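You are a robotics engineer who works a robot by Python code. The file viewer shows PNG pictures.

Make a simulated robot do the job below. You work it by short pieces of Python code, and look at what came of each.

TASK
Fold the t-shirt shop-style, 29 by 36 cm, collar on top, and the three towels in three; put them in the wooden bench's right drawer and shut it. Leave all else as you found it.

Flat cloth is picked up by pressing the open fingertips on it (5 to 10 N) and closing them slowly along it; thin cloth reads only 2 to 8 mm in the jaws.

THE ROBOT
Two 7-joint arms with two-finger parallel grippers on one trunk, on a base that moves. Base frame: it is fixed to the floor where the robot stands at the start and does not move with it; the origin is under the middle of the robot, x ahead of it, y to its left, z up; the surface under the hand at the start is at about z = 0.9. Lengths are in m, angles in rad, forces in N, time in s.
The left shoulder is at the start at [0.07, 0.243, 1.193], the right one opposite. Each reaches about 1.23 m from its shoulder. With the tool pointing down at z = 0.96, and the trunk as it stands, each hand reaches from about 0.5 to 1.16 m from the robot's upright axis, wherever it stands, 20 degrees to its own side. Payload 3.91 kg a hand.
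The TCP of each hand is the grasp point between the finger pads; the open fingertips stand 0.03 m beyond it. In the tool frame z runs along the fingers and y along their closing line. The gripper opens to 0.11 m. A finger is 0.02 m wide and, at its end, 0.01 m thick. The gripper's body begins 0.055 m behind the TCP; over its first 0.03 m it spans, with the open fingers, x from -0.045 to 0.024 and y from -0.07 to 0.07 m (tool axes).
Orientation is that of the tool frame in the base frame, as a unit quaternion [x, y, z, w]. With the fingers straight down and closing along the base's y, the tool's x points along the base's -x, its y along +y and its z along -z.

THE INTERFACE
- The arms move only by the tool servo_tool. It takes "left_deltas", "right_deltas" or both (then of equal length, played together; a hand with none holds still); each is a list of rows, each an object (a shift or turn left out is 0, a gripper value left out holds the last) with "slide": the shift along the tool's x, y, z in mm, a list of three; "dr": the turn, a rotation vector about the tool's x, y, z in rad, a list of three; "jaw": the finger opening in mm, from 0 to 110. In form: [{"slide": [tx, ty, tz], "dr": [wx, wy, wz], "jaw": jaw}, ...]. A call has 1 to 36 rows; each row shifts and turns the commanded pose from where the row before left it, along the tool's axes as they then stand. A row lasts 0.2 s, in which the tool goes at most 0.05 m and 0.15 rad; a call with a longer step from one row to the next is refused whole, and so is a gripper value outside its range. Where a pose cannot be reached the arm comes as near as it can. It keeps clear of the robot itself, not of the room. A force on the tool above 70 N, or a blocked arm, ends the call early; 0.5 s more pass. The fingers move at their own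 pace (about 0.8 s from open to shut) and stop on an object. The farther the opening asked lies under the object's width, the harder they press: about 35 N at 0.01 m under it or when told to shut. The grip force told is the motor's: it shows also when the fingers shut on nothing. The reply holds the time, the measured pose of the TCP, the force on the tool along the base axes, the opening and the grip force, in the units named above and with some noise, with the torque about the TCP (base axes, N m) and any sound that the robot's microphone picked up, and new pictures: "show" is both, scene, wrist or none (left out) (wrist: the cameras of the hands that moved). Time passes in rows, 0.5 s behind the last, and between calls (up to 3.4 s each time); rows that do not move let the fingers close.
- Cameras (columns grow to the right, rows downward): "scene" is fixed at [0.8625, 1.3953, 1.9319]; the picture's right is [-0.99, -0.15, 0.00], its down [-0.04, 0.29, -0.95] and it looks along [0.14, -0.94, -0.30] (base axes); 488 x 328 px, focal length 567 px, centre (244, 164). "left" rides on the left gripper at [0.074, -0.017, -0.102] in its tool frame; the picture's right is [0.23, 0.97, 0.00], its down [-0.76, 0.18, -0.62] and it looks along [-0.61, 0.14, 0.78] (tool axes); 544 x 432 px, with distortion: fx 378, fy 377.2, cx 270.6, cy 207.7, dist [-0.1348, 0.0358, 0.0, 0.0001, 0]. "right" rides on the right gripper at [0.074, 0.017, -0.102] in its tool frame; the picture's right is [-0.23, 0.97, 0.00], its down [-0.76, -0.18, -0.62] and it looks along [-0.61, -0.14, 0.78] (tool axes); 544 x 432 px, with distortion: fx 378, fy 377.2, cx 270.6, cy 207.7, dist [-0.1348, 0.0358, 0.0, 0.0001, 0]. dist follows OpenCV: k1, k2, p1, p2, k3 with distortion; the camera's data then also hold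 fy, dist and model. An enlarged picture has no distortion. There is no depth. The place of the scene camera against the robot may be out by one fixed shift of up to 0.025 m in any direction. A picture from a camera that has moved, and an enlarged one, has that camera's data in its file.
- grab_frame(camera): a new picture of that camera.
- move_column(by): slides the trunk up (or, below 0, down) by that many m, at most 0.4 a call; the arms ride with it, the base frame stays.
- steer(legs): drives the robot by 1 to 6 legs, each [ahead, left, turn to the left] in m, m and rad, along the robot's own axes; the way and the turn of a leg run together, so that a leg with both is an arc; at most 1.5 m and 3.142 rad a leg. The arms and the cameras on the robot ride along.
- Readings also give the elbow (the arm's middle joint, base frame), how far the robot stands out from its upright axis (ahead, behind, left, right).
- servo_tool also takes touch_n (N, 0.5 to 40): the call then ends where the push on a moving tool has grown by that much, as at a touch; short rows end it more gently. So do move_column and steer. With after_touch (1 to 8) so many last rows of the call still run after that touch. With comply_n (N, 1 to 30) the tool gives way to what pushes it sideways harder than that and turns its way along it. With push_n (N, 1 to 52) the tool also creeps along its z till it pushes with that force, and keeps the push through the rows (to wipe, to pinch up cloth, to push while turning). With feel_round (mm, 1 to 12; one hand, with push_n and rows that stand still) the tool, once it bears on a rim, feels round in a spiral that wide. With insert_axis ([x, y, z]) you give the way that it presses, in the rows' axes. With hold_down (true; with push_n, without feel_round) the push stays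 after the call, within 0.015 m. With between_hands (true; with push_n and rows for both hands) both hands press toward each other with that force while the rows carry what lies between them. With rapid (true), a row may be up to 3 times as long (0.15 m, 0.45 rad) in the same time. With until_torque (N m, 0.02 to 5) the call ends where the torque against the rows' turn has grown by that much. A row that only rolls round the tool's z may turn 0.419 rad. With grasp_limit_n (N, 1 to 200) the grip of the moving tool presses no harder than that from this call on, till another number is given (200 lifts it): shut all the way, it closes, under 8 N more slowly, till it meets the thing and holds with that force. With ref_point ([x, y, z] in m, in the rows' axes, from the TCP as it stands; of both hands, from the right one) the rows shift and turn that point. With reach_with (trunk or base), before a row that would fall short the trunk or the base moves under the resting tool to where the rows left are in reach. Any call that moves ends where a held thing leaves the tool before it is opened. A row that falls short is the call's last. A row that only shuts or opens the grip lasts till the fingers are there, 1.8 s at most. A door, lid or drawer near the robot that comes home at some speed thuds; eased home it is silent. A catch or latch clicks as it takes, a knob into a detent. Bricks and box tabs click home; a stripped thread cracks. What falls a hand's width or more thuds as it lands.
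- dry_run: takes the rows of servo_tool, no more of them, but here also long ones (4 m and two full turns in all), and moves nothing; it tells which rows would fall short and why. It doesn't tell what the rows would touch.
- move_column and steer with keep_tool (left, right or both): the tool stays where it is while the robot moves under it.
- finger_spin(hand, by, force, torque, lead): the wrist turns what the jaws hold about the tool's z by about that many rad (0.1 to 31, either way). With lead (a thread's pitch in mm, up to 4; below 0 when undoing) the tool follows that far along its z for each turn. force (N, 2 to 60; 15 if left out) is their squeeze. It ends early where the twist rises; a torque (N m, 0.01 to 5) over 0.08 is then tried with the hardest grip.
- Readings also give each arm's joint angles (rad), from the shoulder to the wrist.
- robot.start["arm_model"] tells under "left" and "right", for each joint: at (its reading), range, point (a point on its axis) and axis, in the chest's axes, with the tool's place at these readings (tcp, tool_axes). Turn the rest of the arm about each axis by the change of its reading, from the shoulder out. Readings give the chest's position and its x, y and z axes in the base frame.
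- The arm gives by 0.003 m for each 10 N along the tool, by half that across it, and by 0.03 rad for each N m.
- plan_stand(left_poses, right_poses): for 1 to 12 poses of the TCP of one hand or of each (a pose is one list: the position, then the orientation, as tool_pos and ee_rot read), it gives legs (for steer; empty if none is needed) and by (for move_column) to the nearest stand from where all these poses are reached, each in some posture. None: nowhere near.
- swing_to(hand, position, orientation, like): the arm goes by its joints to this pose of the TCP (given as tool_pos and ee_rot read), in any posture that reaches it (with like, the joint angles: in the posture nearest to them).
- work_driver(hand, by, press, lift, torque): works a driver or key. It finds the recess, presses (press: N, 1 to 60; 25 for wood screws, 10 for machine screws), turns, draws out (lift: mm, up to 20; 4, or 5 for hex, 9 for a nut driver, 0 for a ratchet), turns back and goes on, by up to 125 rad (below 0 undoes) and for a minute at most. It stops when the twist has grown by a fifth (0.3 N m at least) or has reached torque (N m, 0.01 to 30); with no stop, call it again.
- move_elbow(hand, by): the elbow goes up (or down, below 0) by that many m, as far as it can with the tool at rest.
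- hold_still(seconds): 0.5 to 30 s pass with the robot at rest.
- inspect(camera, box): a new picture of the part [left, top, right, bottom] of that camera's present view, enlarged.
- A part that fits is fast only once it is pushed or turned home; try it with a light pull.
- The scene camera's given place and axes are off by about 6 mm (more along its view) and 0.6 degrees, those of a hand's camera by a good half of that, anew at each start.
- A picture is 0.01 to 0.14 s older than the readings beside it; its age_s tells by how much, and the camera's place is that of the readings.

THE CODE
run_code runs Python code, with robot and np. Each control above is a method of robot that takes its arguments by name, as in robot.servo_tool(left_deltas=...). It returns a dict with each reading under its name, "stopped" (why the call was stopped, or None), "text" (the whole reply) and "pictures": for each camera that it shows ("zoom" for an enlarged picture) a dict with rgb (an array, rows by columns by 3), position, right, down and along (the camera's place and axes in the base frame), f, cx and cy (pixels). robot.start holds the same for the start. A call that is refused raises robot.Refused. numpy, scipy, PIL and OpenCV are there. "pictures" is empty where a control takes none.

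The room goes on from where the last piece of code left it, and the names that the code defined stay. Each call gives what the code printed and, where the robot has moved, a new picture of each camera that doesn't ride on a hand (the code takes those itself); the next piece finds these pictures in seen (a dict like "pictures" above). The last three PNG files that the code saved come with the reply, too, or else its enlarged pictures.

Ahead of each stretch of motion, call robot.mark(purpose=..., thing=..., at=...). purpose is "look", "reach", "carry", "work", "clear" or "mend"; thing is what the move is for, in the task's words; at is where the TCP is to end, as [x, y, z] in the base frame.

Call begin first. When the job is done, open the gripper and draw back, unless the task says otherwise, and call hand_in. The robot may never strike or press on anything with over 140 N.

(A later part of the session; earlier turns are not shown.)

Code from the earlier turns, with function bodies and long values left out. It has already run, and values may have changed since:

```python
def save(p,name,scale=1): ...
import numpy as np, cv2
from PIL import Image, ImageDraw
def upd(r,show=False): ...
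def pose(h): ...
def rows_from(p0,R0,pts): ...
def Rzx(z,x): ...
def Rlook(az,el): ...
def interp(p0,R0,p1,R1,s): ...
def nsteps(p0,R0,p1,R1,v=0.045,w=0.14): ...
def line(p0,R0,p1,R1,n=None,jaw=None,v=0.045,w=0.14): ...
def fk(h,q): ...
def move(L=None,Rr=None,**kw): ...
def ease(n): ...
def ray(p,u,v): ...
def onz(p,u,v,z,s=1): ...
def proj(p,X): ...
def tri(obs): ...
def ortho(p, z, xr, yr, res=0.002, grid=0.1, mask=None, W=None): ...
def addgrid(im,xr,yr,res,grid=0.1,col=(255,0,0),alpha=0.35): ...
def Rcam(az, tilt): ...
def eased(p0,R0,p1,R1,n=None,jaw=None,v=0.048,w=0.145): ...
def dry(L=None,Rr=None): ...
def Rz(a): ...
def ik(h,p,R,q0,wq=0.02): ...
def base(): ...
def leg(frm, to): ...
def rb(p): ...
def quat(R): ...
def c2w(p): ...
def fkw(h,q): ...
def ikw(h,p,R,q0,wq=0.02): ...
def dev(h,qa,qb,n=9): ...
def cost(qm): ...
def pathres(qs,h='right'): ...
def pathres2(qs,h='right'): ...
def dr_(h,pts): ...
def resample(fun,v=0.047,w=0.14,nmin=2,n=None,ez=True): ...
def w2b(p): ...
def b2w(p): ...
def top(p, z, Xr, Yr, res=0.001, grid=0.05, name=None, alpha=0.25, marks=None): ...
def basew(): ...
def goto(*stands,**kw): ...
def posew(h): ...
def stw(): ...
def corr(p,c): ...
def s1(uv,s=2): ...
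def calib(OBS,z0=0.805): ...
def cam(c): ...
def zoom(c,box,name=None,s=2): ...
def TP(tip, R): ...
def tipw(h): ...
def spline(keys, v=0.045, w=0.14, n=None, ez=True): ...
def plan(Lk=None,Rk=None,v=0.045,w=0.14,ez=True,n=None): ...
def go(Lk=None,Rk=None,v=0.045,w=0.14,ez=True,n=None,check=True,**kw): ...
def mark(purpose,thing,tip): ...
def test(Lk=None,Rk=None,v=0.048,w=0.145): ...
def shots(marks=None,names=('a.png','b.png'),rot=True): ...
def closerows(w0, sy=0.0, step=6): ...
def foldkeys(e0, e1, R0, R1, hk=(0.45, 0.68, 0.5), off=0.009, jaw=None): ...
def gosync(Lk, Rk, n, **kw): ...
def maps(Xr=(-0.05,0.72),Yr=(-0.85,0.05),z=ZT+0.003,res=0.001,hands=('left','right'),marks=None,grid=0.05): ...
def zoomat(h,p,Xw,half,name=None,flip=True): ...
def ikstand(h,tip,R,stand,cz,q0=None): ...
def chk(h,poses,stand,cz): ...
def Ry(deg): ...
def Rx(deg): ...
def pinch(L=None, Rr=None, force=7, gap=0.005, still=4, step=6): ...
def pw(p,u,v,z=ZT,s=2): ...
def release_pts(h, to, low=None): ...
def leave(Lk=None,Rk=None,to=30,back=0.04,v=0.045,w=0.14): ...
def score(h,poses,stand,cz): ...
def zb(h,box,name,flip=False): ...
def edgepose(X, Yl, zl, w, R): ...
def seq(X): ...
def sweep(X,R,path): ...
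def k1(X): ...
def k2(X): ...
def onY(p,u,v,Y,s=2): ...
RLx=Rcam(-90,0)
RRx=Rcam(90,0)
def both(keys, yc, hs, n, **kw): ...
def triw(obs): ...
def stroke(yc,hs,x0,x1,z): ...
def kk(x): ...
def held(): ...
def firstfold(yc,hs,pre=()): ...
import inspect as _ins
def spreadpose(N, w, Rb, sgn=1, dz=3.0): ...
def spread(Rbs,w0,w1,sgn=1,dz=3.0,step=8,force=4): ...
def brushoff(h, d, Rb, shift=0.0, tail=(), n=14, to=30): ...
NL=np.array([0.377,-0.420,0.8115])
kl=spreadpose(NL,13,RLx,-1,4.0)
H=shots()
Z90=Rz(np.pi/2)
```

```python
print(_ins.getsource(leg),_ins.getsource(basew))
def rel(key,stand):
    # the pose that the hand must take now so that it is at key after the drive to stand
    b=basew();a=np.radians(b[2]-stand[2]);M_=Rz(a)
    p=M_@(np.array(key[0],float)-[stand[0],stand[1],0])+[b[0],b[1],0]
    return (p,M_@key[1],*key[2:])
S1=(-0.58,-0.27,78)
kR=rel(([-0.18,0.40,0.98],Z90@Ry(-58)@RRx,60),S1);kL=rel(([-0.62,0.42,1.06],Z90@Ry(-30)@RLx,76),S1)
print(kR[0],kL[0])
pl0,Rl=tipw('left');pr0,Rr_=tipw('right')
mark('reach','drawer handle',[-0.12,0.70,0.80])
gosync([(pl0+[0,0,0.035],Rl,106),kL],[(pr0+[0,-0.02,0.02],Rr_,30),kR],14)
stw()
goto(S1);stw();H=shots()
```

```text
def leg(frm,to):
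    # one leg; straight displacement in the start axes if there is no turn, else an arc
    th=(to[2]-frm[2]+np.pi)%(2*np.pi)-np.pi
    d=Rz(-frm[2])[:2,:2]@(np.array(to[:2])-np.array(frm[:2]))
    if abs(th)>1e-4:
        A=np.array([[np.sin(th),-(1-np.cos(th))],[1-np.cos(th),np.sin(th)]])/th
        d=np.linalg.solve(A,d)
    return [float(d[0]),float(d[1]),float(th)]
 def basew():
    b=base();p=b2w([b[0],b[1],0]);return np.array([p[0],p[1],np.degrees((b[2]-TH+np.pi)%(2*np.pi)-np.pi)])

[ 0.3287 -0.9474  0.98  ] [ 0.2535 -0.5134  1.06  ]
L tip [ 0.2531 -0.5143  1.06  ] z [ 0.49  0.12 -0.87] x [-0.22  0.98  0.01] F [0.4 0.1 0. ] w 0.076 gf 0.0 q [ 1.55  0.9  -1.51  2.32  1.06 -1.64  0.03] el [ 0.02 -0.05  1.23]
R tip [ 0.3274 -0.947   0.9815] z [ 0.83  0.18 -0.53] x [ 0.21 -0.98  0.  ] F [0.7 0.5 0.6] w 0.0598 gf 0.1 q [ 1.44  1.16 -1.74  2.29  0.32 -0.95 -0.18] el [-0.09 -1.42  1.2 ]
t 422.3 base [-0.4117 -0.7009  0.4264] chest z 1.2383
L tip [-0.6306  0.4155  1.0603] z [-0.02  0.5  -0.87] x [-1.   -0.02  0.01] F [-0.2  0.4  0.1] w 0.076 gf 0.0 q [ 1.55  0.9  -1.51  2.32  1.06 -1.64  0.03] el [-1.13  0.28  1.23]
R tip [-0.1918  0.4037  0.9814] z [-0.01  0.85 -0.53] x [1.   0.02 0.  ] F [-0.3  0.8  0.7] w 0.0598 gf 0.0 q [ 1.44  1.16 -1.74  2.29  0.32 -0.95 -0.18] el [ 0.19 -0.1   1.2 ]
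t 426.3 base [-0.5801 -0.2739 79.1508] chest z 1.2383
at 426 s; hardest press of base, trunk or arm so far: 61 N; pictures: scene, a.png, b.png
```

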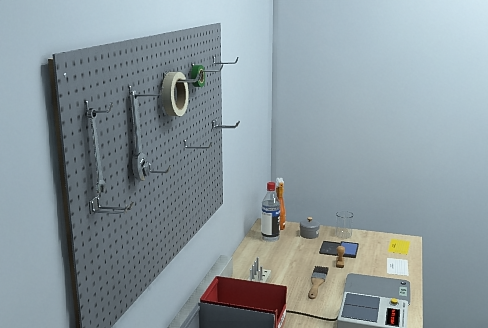

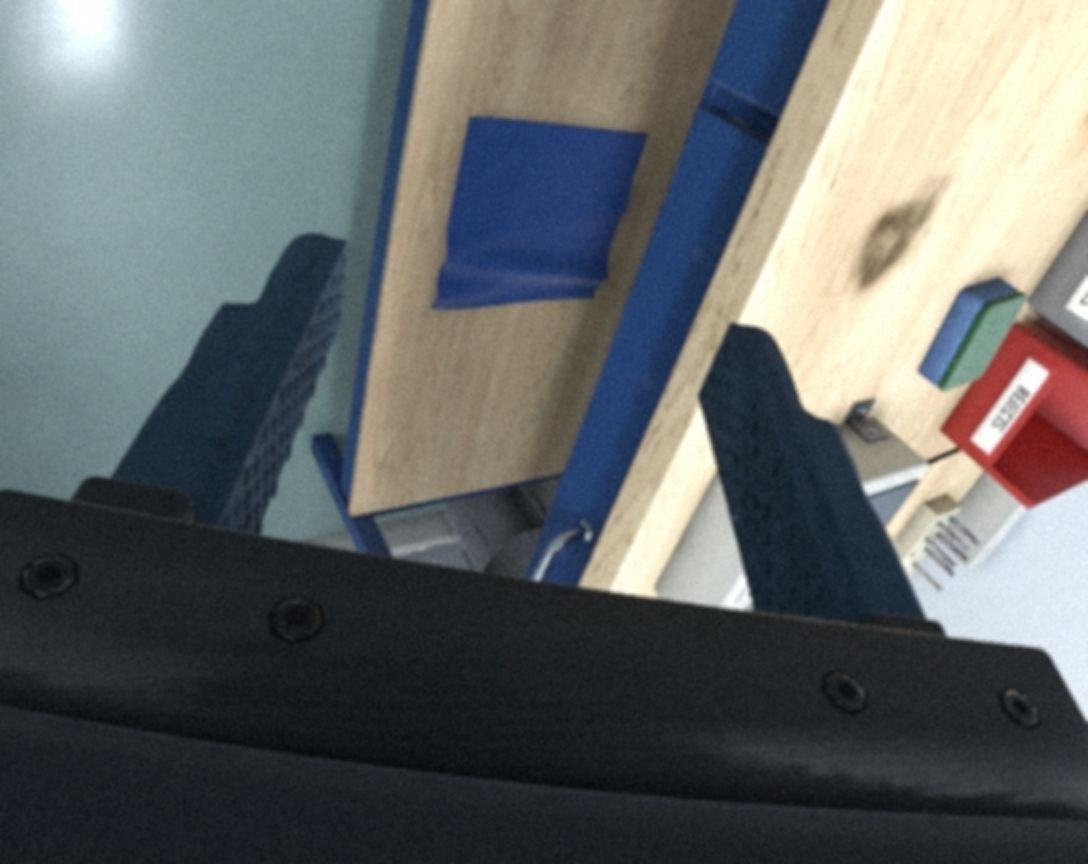

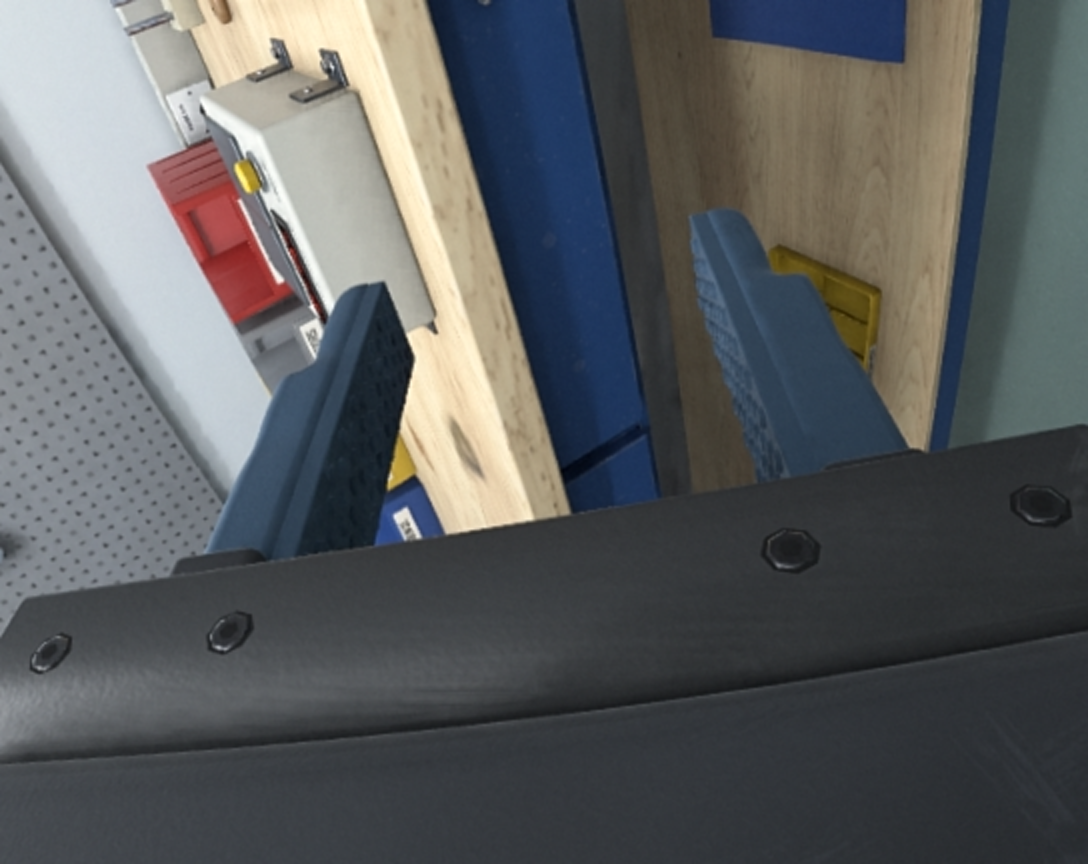

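```python
print('foot',triw([(H['left'],586,529,2),(H['right'],487,2,2)]))
print('drawer lower left corner',triw([(H['left'],700,112,2),(H['right'],640,425,2)]))
HA=H
RH=Z90@Ry(-72)@RRx
mark('reach','drawer handle',[-0.12,0.70,0.80])
go(None,[([-0.11,0.585,0.85],RH,50)],n=10)
stw();H=shots()
```

```text
foot (array([-0.1951,  0.7479,  0.806 ]), [0.0025, 0.0025])
drawer lower left corner (array([-0.5878,  0.7511,  0.753 ]), [0.0017, 0.0017])
L tip [-0.6307  0.4158  1.06  ] z [-0.02  0.5  -0.87] x [-1.   -0.02  0.01] F [-0.5  0.5  0.6] w 0.076 gf 0.1 q [ 1.55  0.9  -1.51  2.32  1.06 -1.65  0.03] el [-1.13  0.28  1.23]
R tip [-0.1104  0.5845  0.8498] z [-0.    0.95 -0.31] x [ 1. -0. -0.] F [-0.4  0.6  0.4] w 0.0497 gf 0.0 q [ 1.15  0.96 -1.62  1.75 -0.25 -0.62  0.15] el [ 0.14 -0.03  1.1 ]
t 428.9 base [-0.5798 -0.2741 79.0362] chest z 1.2382
at 429 s; hardest press of base, trunk or arm so far: 61 N; pictures: scene, a.png, b.png
```

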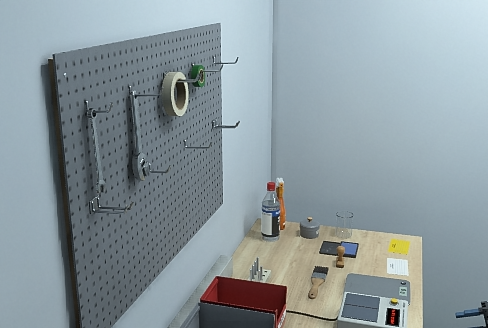

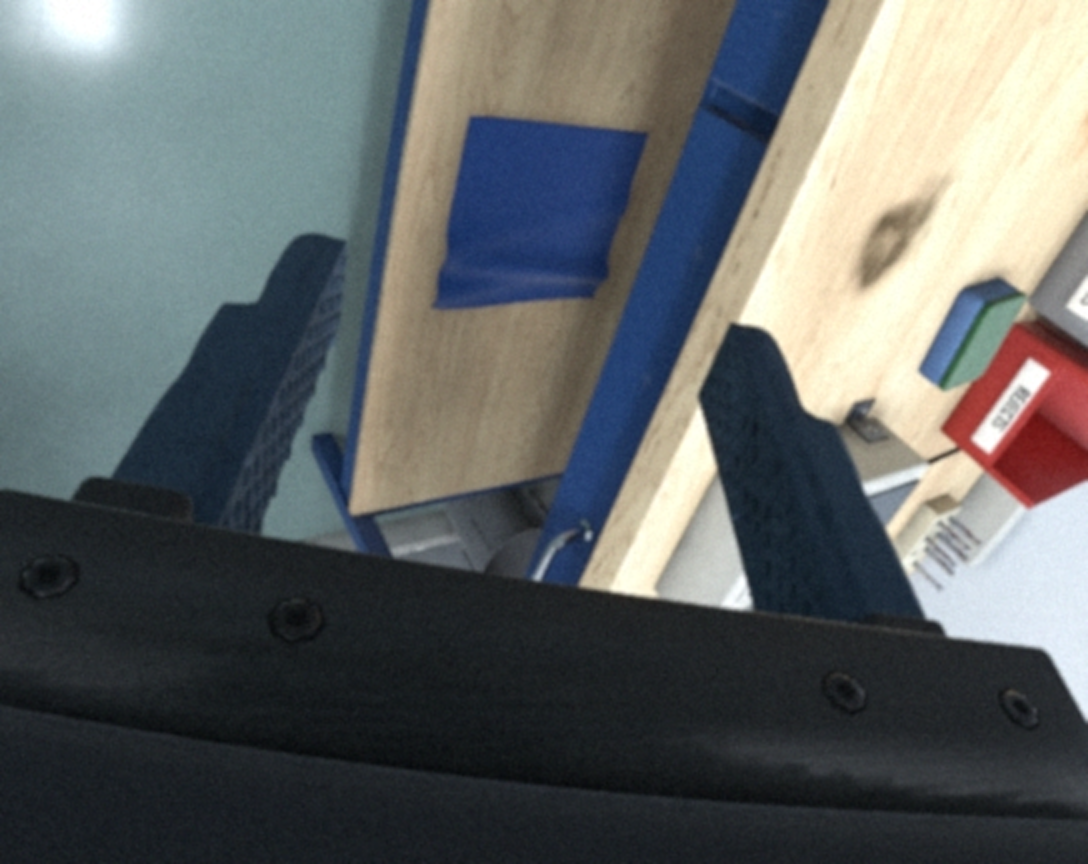

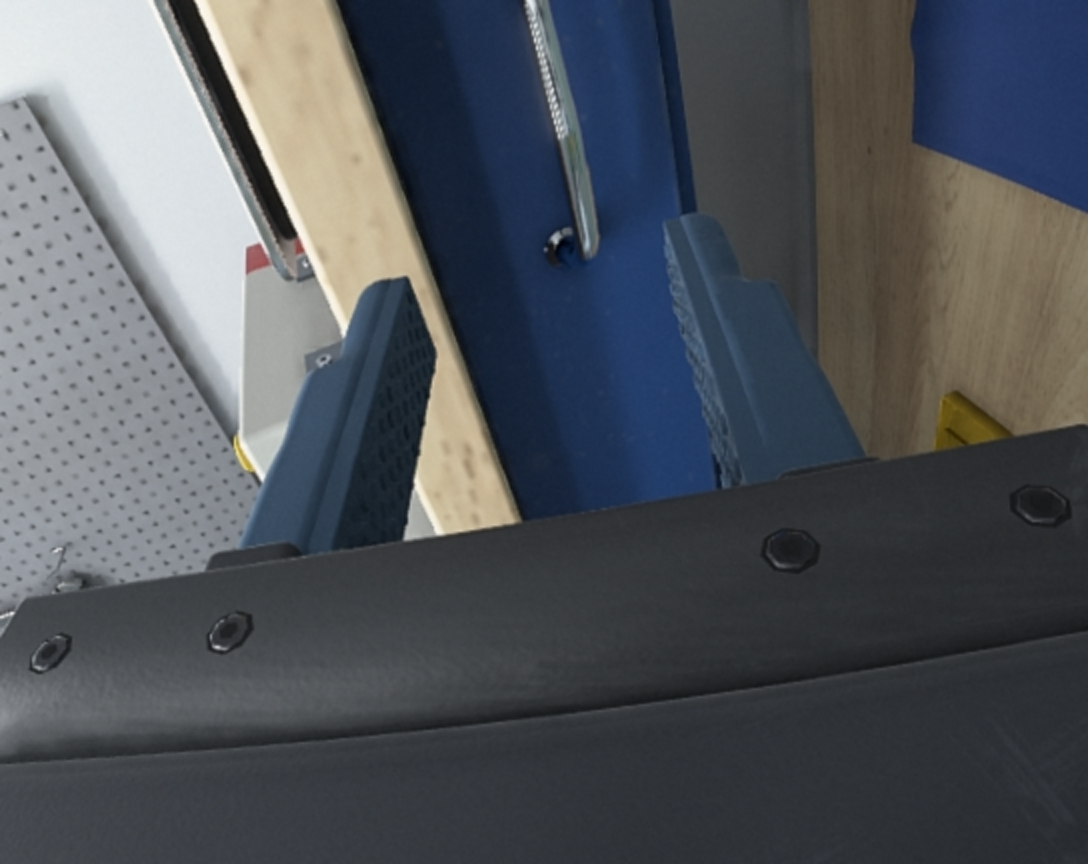

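```python
print('foot',triw([(H['left'],586,529,2),(H['right'],560,248,2)]),triw([(HA['right'],487,2,2),(H['right'],560,248,2)]))
for z in(0.803,0.806,0.809):
    print(z,[pw(H['right'],u,v,z) for u,v in[(560,248),(588,245),(572,150),(555,80),(535,5)]])
    print('   L',[pw(H['left'],u,v,z) for u,v in[(586,529),(560,543),(545,560),(537,578)]])
# front's lower edge and the top's edges
print('lower edge',[pw(H['left'],u,v,0.753) for u,v in[(735,5),(700,112),(620,330),(535,560)]],[pw(HA['right'],u,v,0.753) for u,v in[(570,5),(605,200),(640,425)]],[pw(H['right'],u,v,0.753) for u,v in[(655,5),(680,205)]])
print('top edge',[pw(H['left'],u,v,0.90) for u,v in[(880,5),(750,320),(625,585)]],[pw(HA['right'],u,v,0.90) for u,v in[(368,5),(450,265),(530,515)]],[pw(H['right'],u,v,0.90) for u,v in[(205,5),(440,530)]])
print('under edge',[pw(H['left'],u,v,0.86) for u,v in[(828,5),(580,580)]],[pw(HA['right'],u,v,0.86) for u,v in[(427,5),(570,510)]])
z=zb('right',[220,0,360,160],'a.png');z=zb('left',[240,230,330,302],'b.png')
```

```text
foot (array([-0.1862,  0.7544,  0.8016]), [0.0038, 0.0038]) (array([-0.1971,  0.7756,  0.7977]), [0.0031, 0.0031])
0.803 [array([-0.1889,  0.7637,  0.803 ]), array([-0.1684,  0.7162,  0.803 ]), array([-0.1275,  0.7098,  0.803 ]), array([-0.1026,  0.7117,  0.803 ]), array([-0.078 ,  0.7154,  0.803 ])]
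   L [array([-0.1941,  0.7476,  0.803 ]), array([-0.1829,  0.7202,  0.803 ]), array([-0.1615,  0.709 ,  0.803 ]), array([-0.1342,  0.7074,  0.803 ])]
0.806 [array([-0.1827,  0.7511,  0.806 ]), array([-0.163 ,  0.7055,  0.806 ]), array([-0.1238,  0.6993,  0.806 ]), array([-0.0999,  0.7011,  0.806 ]), array([-0.0763,  0.7047,  0.806 ])]
   L [array([-0.1984,  0.7442,  0.806 ]), array([-0.1872,  0.717 ,  0.806 ]), array([-0.166 ,  0.7059,  0.806 ]), array([-0.139 ,  0.7043,  0.806 ])]
0.809 [array([-0.1765,  0.7384,  0.809 ]), array([-0.1576,  0.6947,  0.809 ]), array([-0.1201,  0.6888,  0.809 ]), array([-0.0972,  0.6906,  0.809 ]), array([-0.0746,  0.694 ,  0.809 ])]
   L [array([-0.2026,  0.7408,  0.809 ]), array([-0.1916,  0.7138,  0.809 ]), array([-0.1706,  0.7028,  0.809 ]), array([-0.1437,  0.7012,  0.809 ])]
lower edge [array([-0.6647,  0.7456,  0.753 ]), array([-0.5882,  0.7486,  0.753 ]), array([-0.3952,  0.7472,  0.753 ]), array([-0.0917,  0.7459,  0.753 ])] [array([-0.2119,  0.7421,  0.753 ]), array([-0.3543,  0.7446,  0.753 ]), array([-0.5896,  0.7543,  0.753 ])] [array([-0.0928,  0.7335,  0.753 ]), array([-0.1759,  0.7374,  0.753 ])]
top edge [array([-0.6971,  0.6967,  0.9   ]), array([-0.5043,  0.7074,  0.9   ]), array([-0.2371,  0.7108,  0.9   ])] [array([-0.1676,  0.6997,  0.9   ]), array([-0.327 ,  0.7043,  0.9   ]), array([-0.57 ,  0.712,  0.9  ])] [array([-0.0474,  0.6996,  0.9   ]), array([-0.2645,  0.6996,  0.9   ])]
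under edge [array([-0.6876,  0.7072,  0.86  ]), array([-0.2005,  0.7017,  0.86  ])] [array([-0.1803,  0.7194,  0.86  ]), array([-0.6018,  0.7214,  0.86  ])]
at 429 s; hardest press of base, trunk or arm so far: 61 N; pictures: a.png, b.png
```

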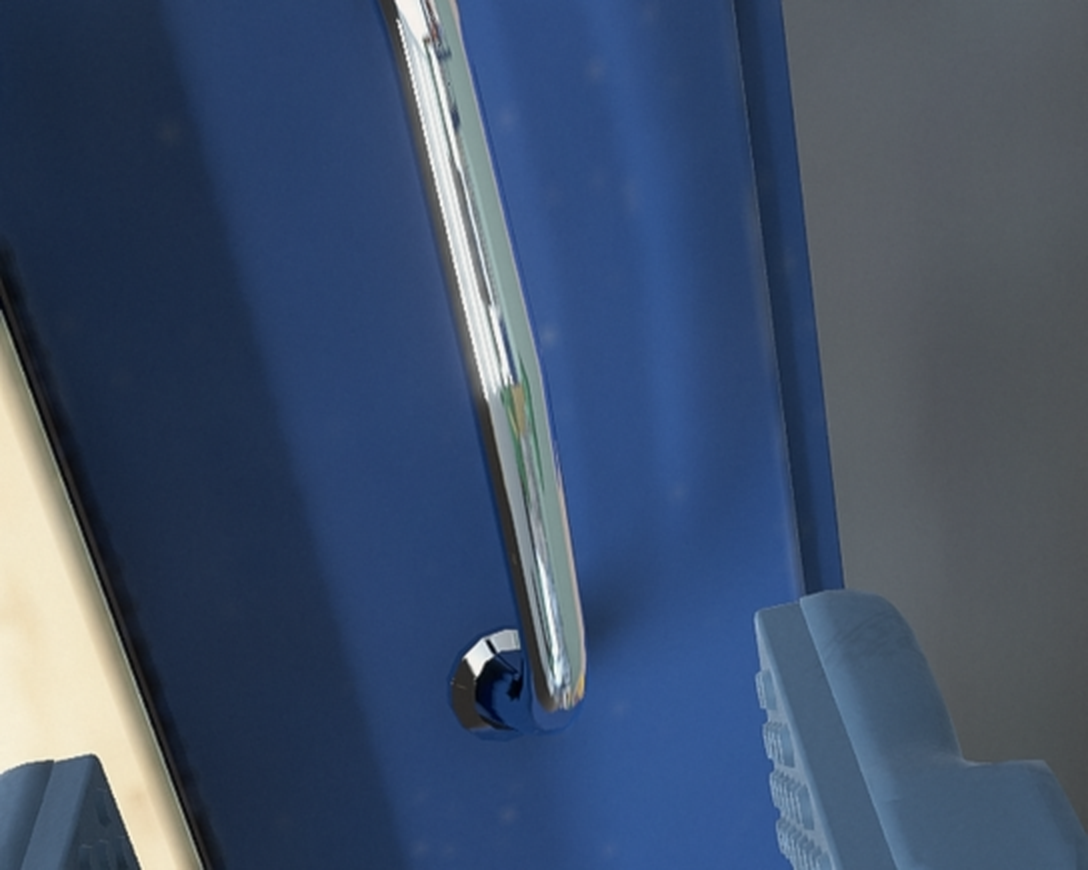

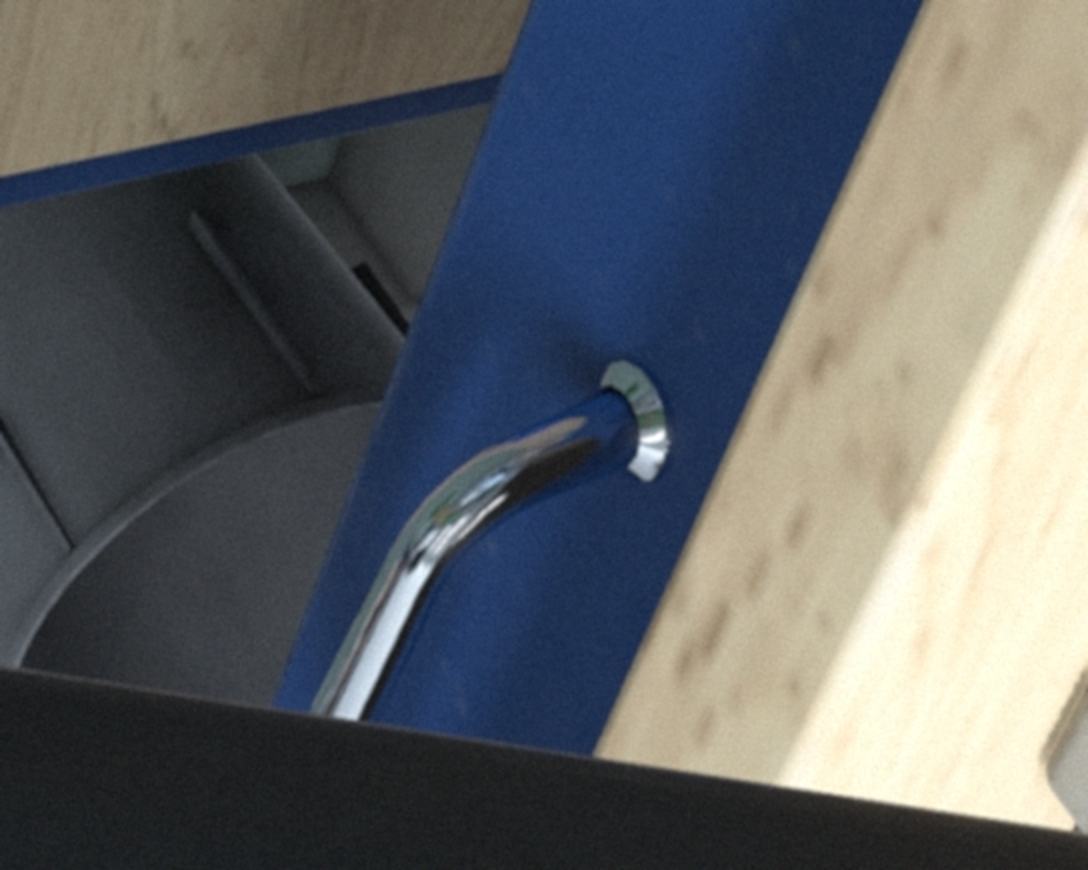

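```python
RH=Z90@Ry(-80)@RRx
bar=np.array([-0.11,0.706,0.804]);tipH=bar+0.024*RH[:,2]
mark('reach','drawer handle',tipH)
go(None,[(tipH-0.06*RH[:,2],RH,38),(tipH,RH,38)],n=9)
stw();H=shots(marks=[bar,bar+[0.03,0,0],bar-[0.03,0,0]])
```

```text
L tip [-0.6313  0.4159  1.0598] z [-0.02  0.5  -0.87] x [-1.   -0.02  0.01] F [-0.3 -0.   0.1] w 0.076 gf 0.1 q [ 1.55  0.9  -1.51  2.32  1.06 -1.65  0.03] el [-1.13  0.28  1.23]
R tip [-0.1097  0.7299  0.7999] z [-0.    0.98 -0.18] x [1.   0.   0.01] F [-0.3  0.6  0.5] w 0.0374 gf 0.0 q [ 1.04  0.69 -1.45  1.28 -0.64 -0.45  0.4 ] el [0.05 0.06 1.02]
t 431.0 base [-0.5798 -0.2741 79.0362] chest z 1.2381
at 431 s; hardest press of base, trunk or arm so far: 61 N; pictures: scene, a.png, b.png
```

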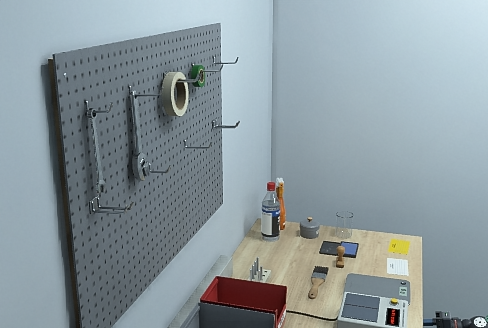

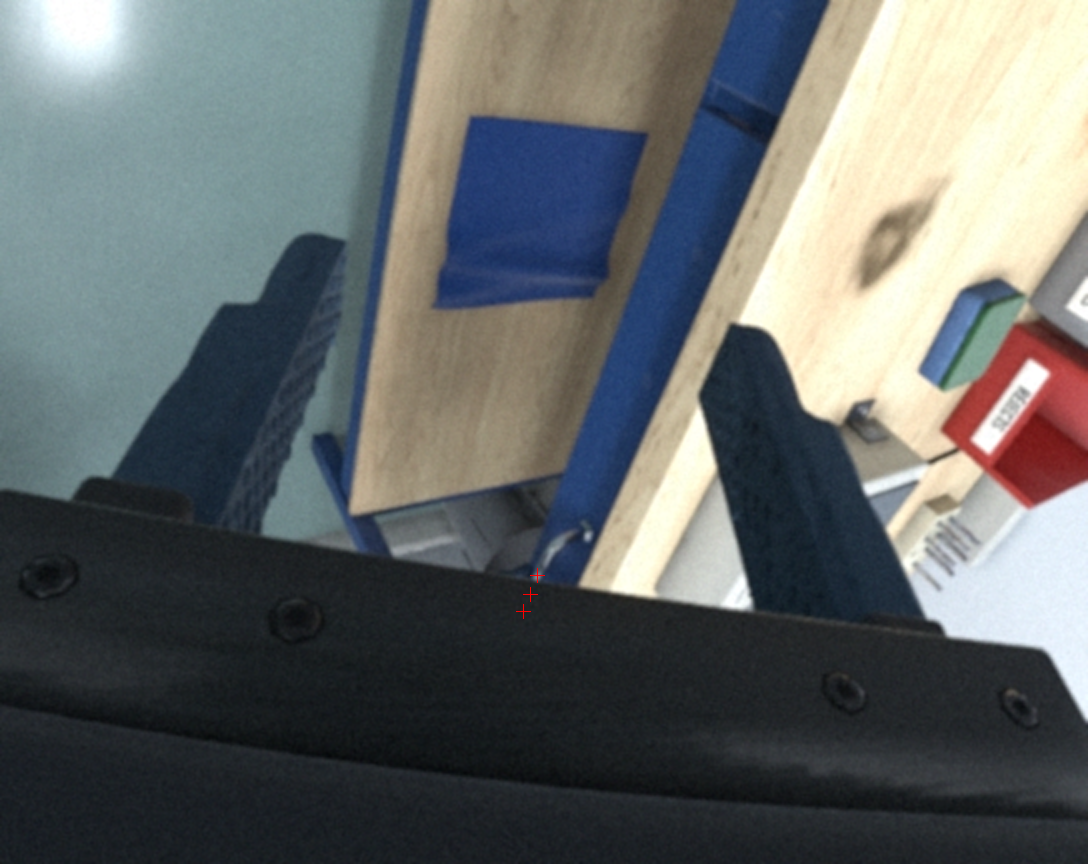

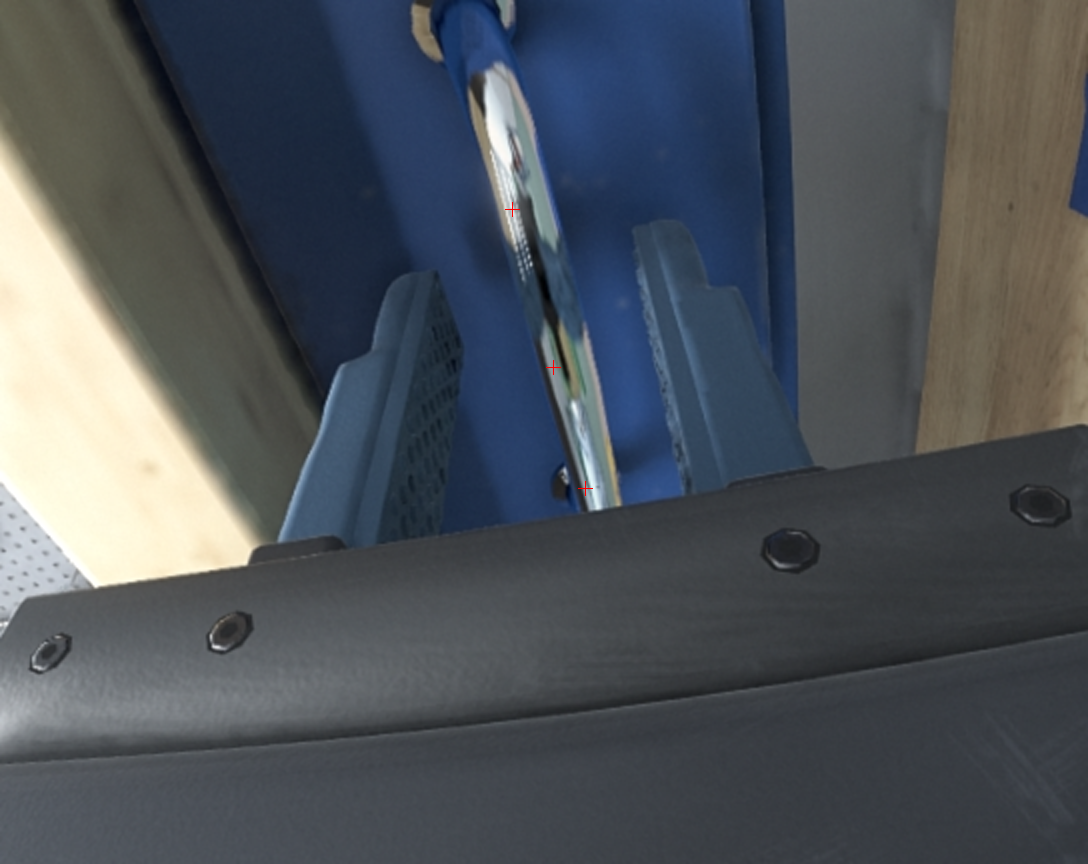

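```python
mark('work','right drawer',tipH+[0,-0.24,0])
p0=tipH+[0,0,-0.002]
move(None,[(*TP(p0,RH),0),(*TP(p0,RH),0),(*TP(p0,RH),0)])
stw()
p0,R_h=tipw('right')
ds=np.cumsum([0.003,0.005,0.008,0.012,0.018,0.024,0.028,0.03,0.03,0.028,0.024,0.016,0.009,0.005])
r=move(None,[(*TP(p0+[0,-d,0],R_h),None) for d in ds],comply_n=8)
print(r['stopped']);print(r['text'][:400]);stw();H=shots()
```

```text
L tip [-0.6315  0.4162  1.0596] z [-0.02  0.5  -0.87] x [-1.   -0.02  0.01] F [-0.3 -0.   0.2] w 0.076 gf 0.1 q [ 1.55  0.9  -1.51  2.32  1.06 -1.65  0.03] el [-1.13  0.28  1.23]
R tip [-0.1108  0.7306  0.7977] z [-0.    0.99 -0.17] x [1.   0.   0.01] F [-0.9  1.5  0.5] w 0.0108 gf 35.2 q [ 1.03  0.69 -1.44  1.28 -0.66 -0.44  0.41] el [0.05 0.06 1.01]
t 431.9 base [-0.5798 -0.2741 79.0362] chest z 1.2381
None
time: 435.1
left_tool_pos: [0.294, 0.2045, 1.0857]
left_ee_rot: [0.72, 0.644, 0.175, 0.189]
left_ft_force: [0.3, 0.3, 0.1]
left_torque: [-0.05, 0.06, 0.0]
left_grip_width: 0.076
left_finger_force: 0.0
left_joint angles: [1.548, 0.901, -1.506, 2.318, 1.061, -1.644, 0.026]
left_elbow: [0.238, 0.716, 1.233]
right_tool_pos: [0.2847, -0.3171, 0.8027]
right_ee_rot: [-0.506, 0.573, -0.487, 0.423]
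right_f
L tip [-0.6307  0.4161  1.0597] z [-0.02  0.5  -0.87] x [-1.   -0.02  0.01] F [-0.3  0.3  0.1] w 0.076 gf 0.0 q [ 1.55  0.9  -1.51  2.32  1.06 -1.64  0.03] el [-1.13  0.28  1.23]
R tip [-0.1119  0.4905  0.7977] z [-0.    0.99 -0.17] x [1.   0.   0.01] F [-3.   4.9  0.6] w 0.0108 gf 35.0 q [ 0.8   1.03 -1.39  1.85 -0.7  -0.68  0.35] el [ 0.15 -0.11  1.03]
t 435.1 base [-0.5798 -0.2741 79.0362] chest z 1.2381
at 435 s; hardest press of base, trunk or arm so far: 61 N; pictures: scene, a.png, b.png
```

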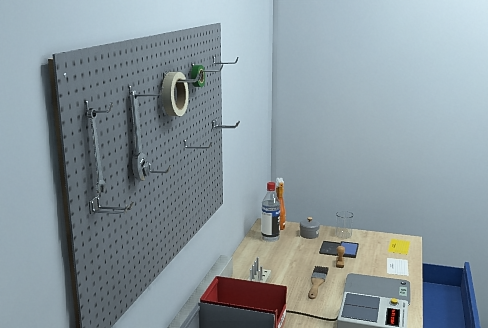

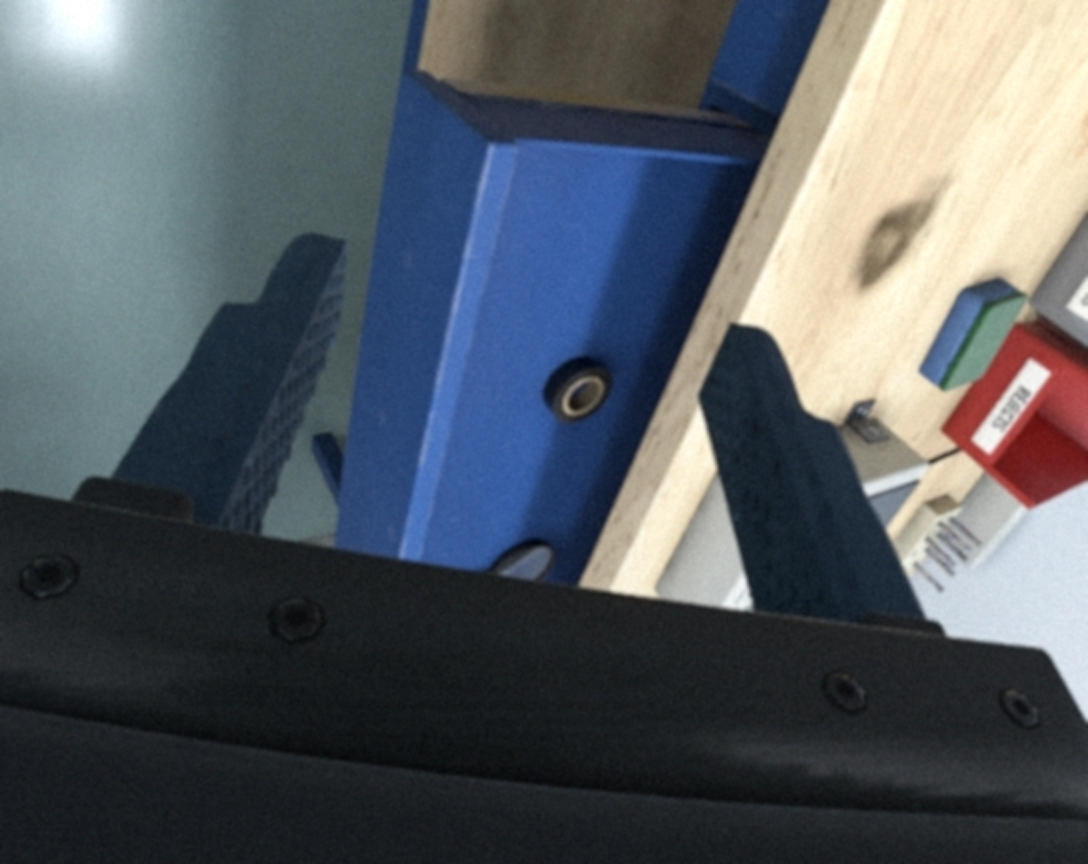

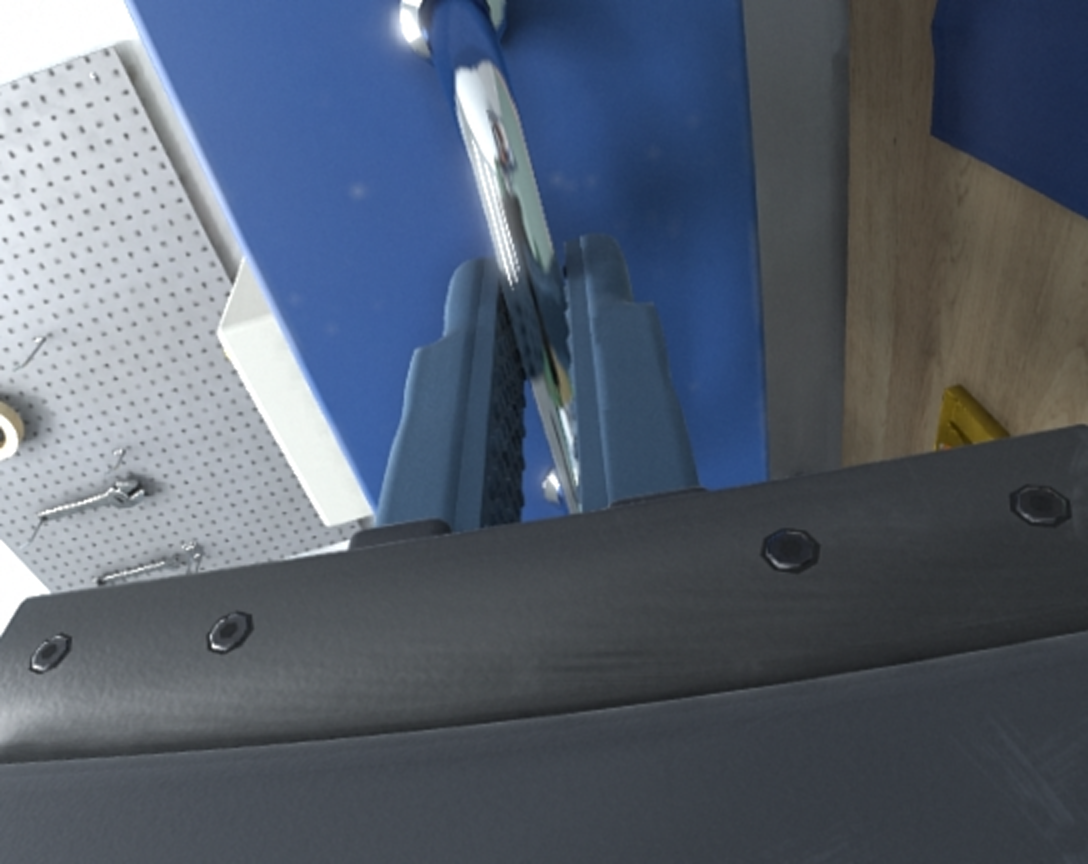

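```python
p0,R_h=tipw('right')
mark('work','right drawer',p0+[0,-0.2,0])
pts=[(*TP(p0+[-0.004*d/0.2,-d,0],R_h),None) for d in np.arange(0.01,0.221,0.01)]
print(dry(None,pts)['text'])
r=move(None,pts,comply_n=8,touch_n=12)
print(r['stopped']);stw();H=shots()
```

```text
every row is in reach
None
L tip [-0.63    0.4158  1.0599] z [-0.02  0.5  -0.87] x [-1.   -0.02  0.01] F [-0.2  0.1  0.1] w 0.076 gf 0.0 q [ 1.55  0.9  -1.51  2.31  1.06 -1.64  0.02] el [-1.13  0.28  1.23]
R tip [-0.1127  0.2701  0.7974] z [ 0.01  0.99 -0.17] x [ 1.   -0.    0.01] F [8.4 5.  0.5] w 0.0108 gf 34.9 q [ 0.52  1.31 -1.37  2.2  -0.94 -0.87  0.46] el [ 0.19 -0.26  1.09]
t 444.4 base [-0.5797 -0.2741 79.0362] chest z 1.2381
at 444 s; hardest press of base, trunk or arm so far: 61 N; pictures: scene, a.png, b.png
```

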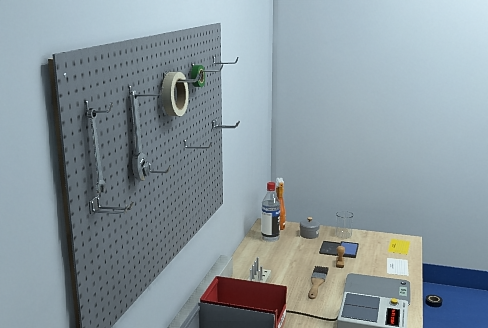

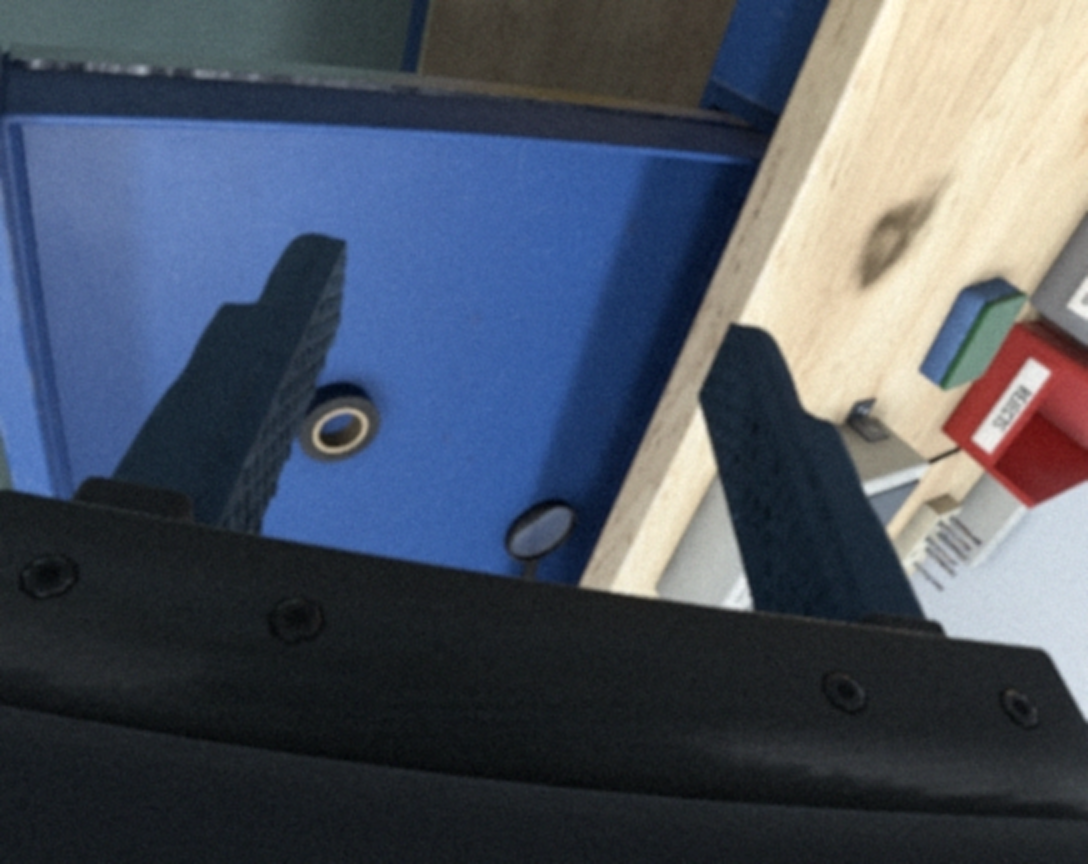

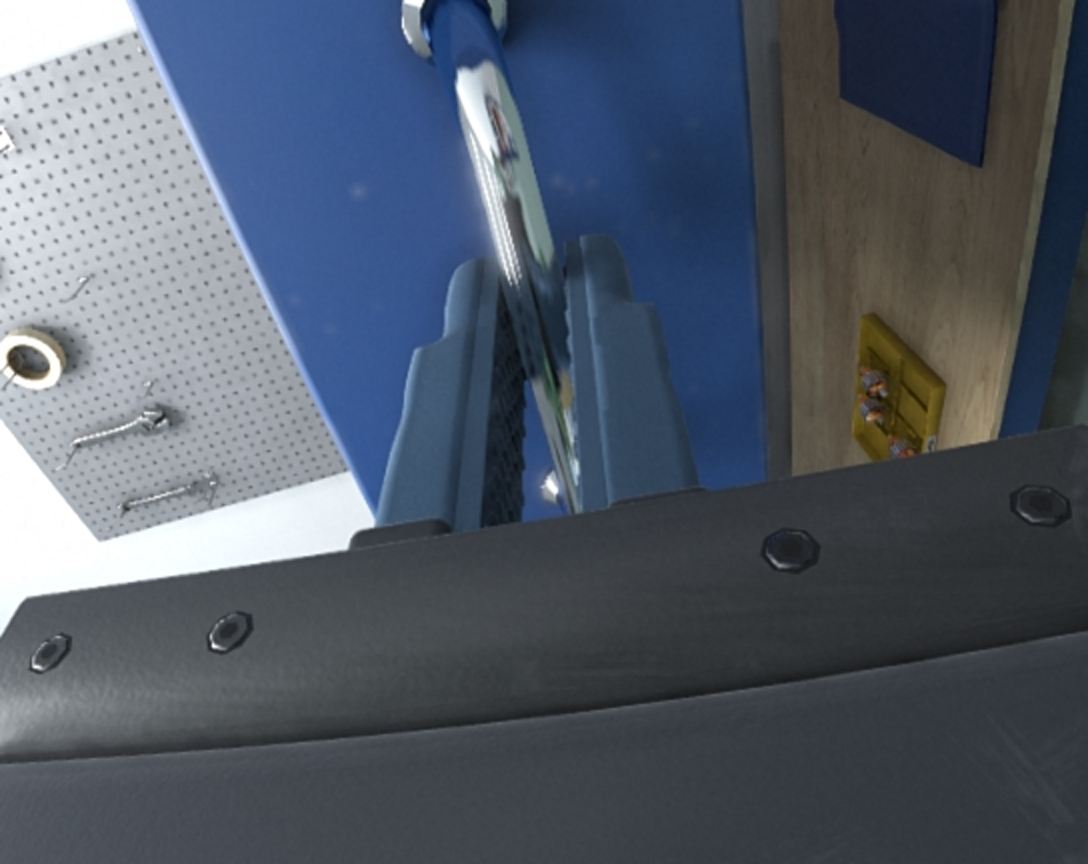

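```python
def topd(p,z,name,Xr=(-0.65,0.42),Yr=(0.22,0.95),res=0.001,grid=0.05,marks=None):
    # drawer view: picture up = +Y (into the bench), picture right = +X
    Xs=np.arange(Xr[0],Xr[1],res);Ys=np.arange(Yr[1],Yr[0],-res)
    X,Y=np.meshgrid(Xs,Ys);uv=proj(p,w2b(np.stack([X,Y,np.full_like(X,z)],-1))).astype(np.float32)
    im=cv2.remap(p['rgb'],uv[...,0],uv[...,1],cv2.INTER_CUBIC,borderValue=(0,0,0));ov=im.copy();lab=[]
    if grid:
        for x in np.arange(np.ceil(Xr[0]/grid-1e-6)*grid,Xr[1],grid):
            u=int(round((x-Xr[0])/res));cv2.line(ov,(u,0),(u,im.shape[0]),(255,0,0),1);lab.append(('%.2f'%x,(u+1,12)))
        for y in np.arange(np.ceil(Yr[0]/grid-1e-6)*grid,Yr[1],grid):
            v=int(round((Yr[1]-y)/res));cv2.line(ov,(0,v),(im.shape[1],v),(255,0,0),1);lab.append(('%.2f'%y,(1,v-2)))
    im=cv2.addWeighted(ov,0.25,im,0.75,0)
    for t,o in lab: cv2.putText(im,t,o,cv2.FONT_HERSHEY_SIMPLEX,0.38,(255,255,0),1,cv2.LINE_AA)
    if name: Image.fromarray(im).save(name)
    return im
topd(H['left'],0.765,'a.png')
zs=robot.inspect(camera='scene',box=[388,250,488,328])['pictures']['zoom']
Image.fromarray(zs['rgb']).resize((976,760),Image.LANCZOS).save('b.png')
topd(zs,0.765,'c.png')
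print('earlier items',pw(H['left'],340,425,0.775),pw(H['left'],542,530,0.775))
```

```text
earlier items [-0.3533  0.4949  0.775 ] [-0.1727  0.7182  0.775 ]
at 444 s; hardest press of base, trunk or arm so far: 61 N; pictures: a.png, b.png, c.png
```

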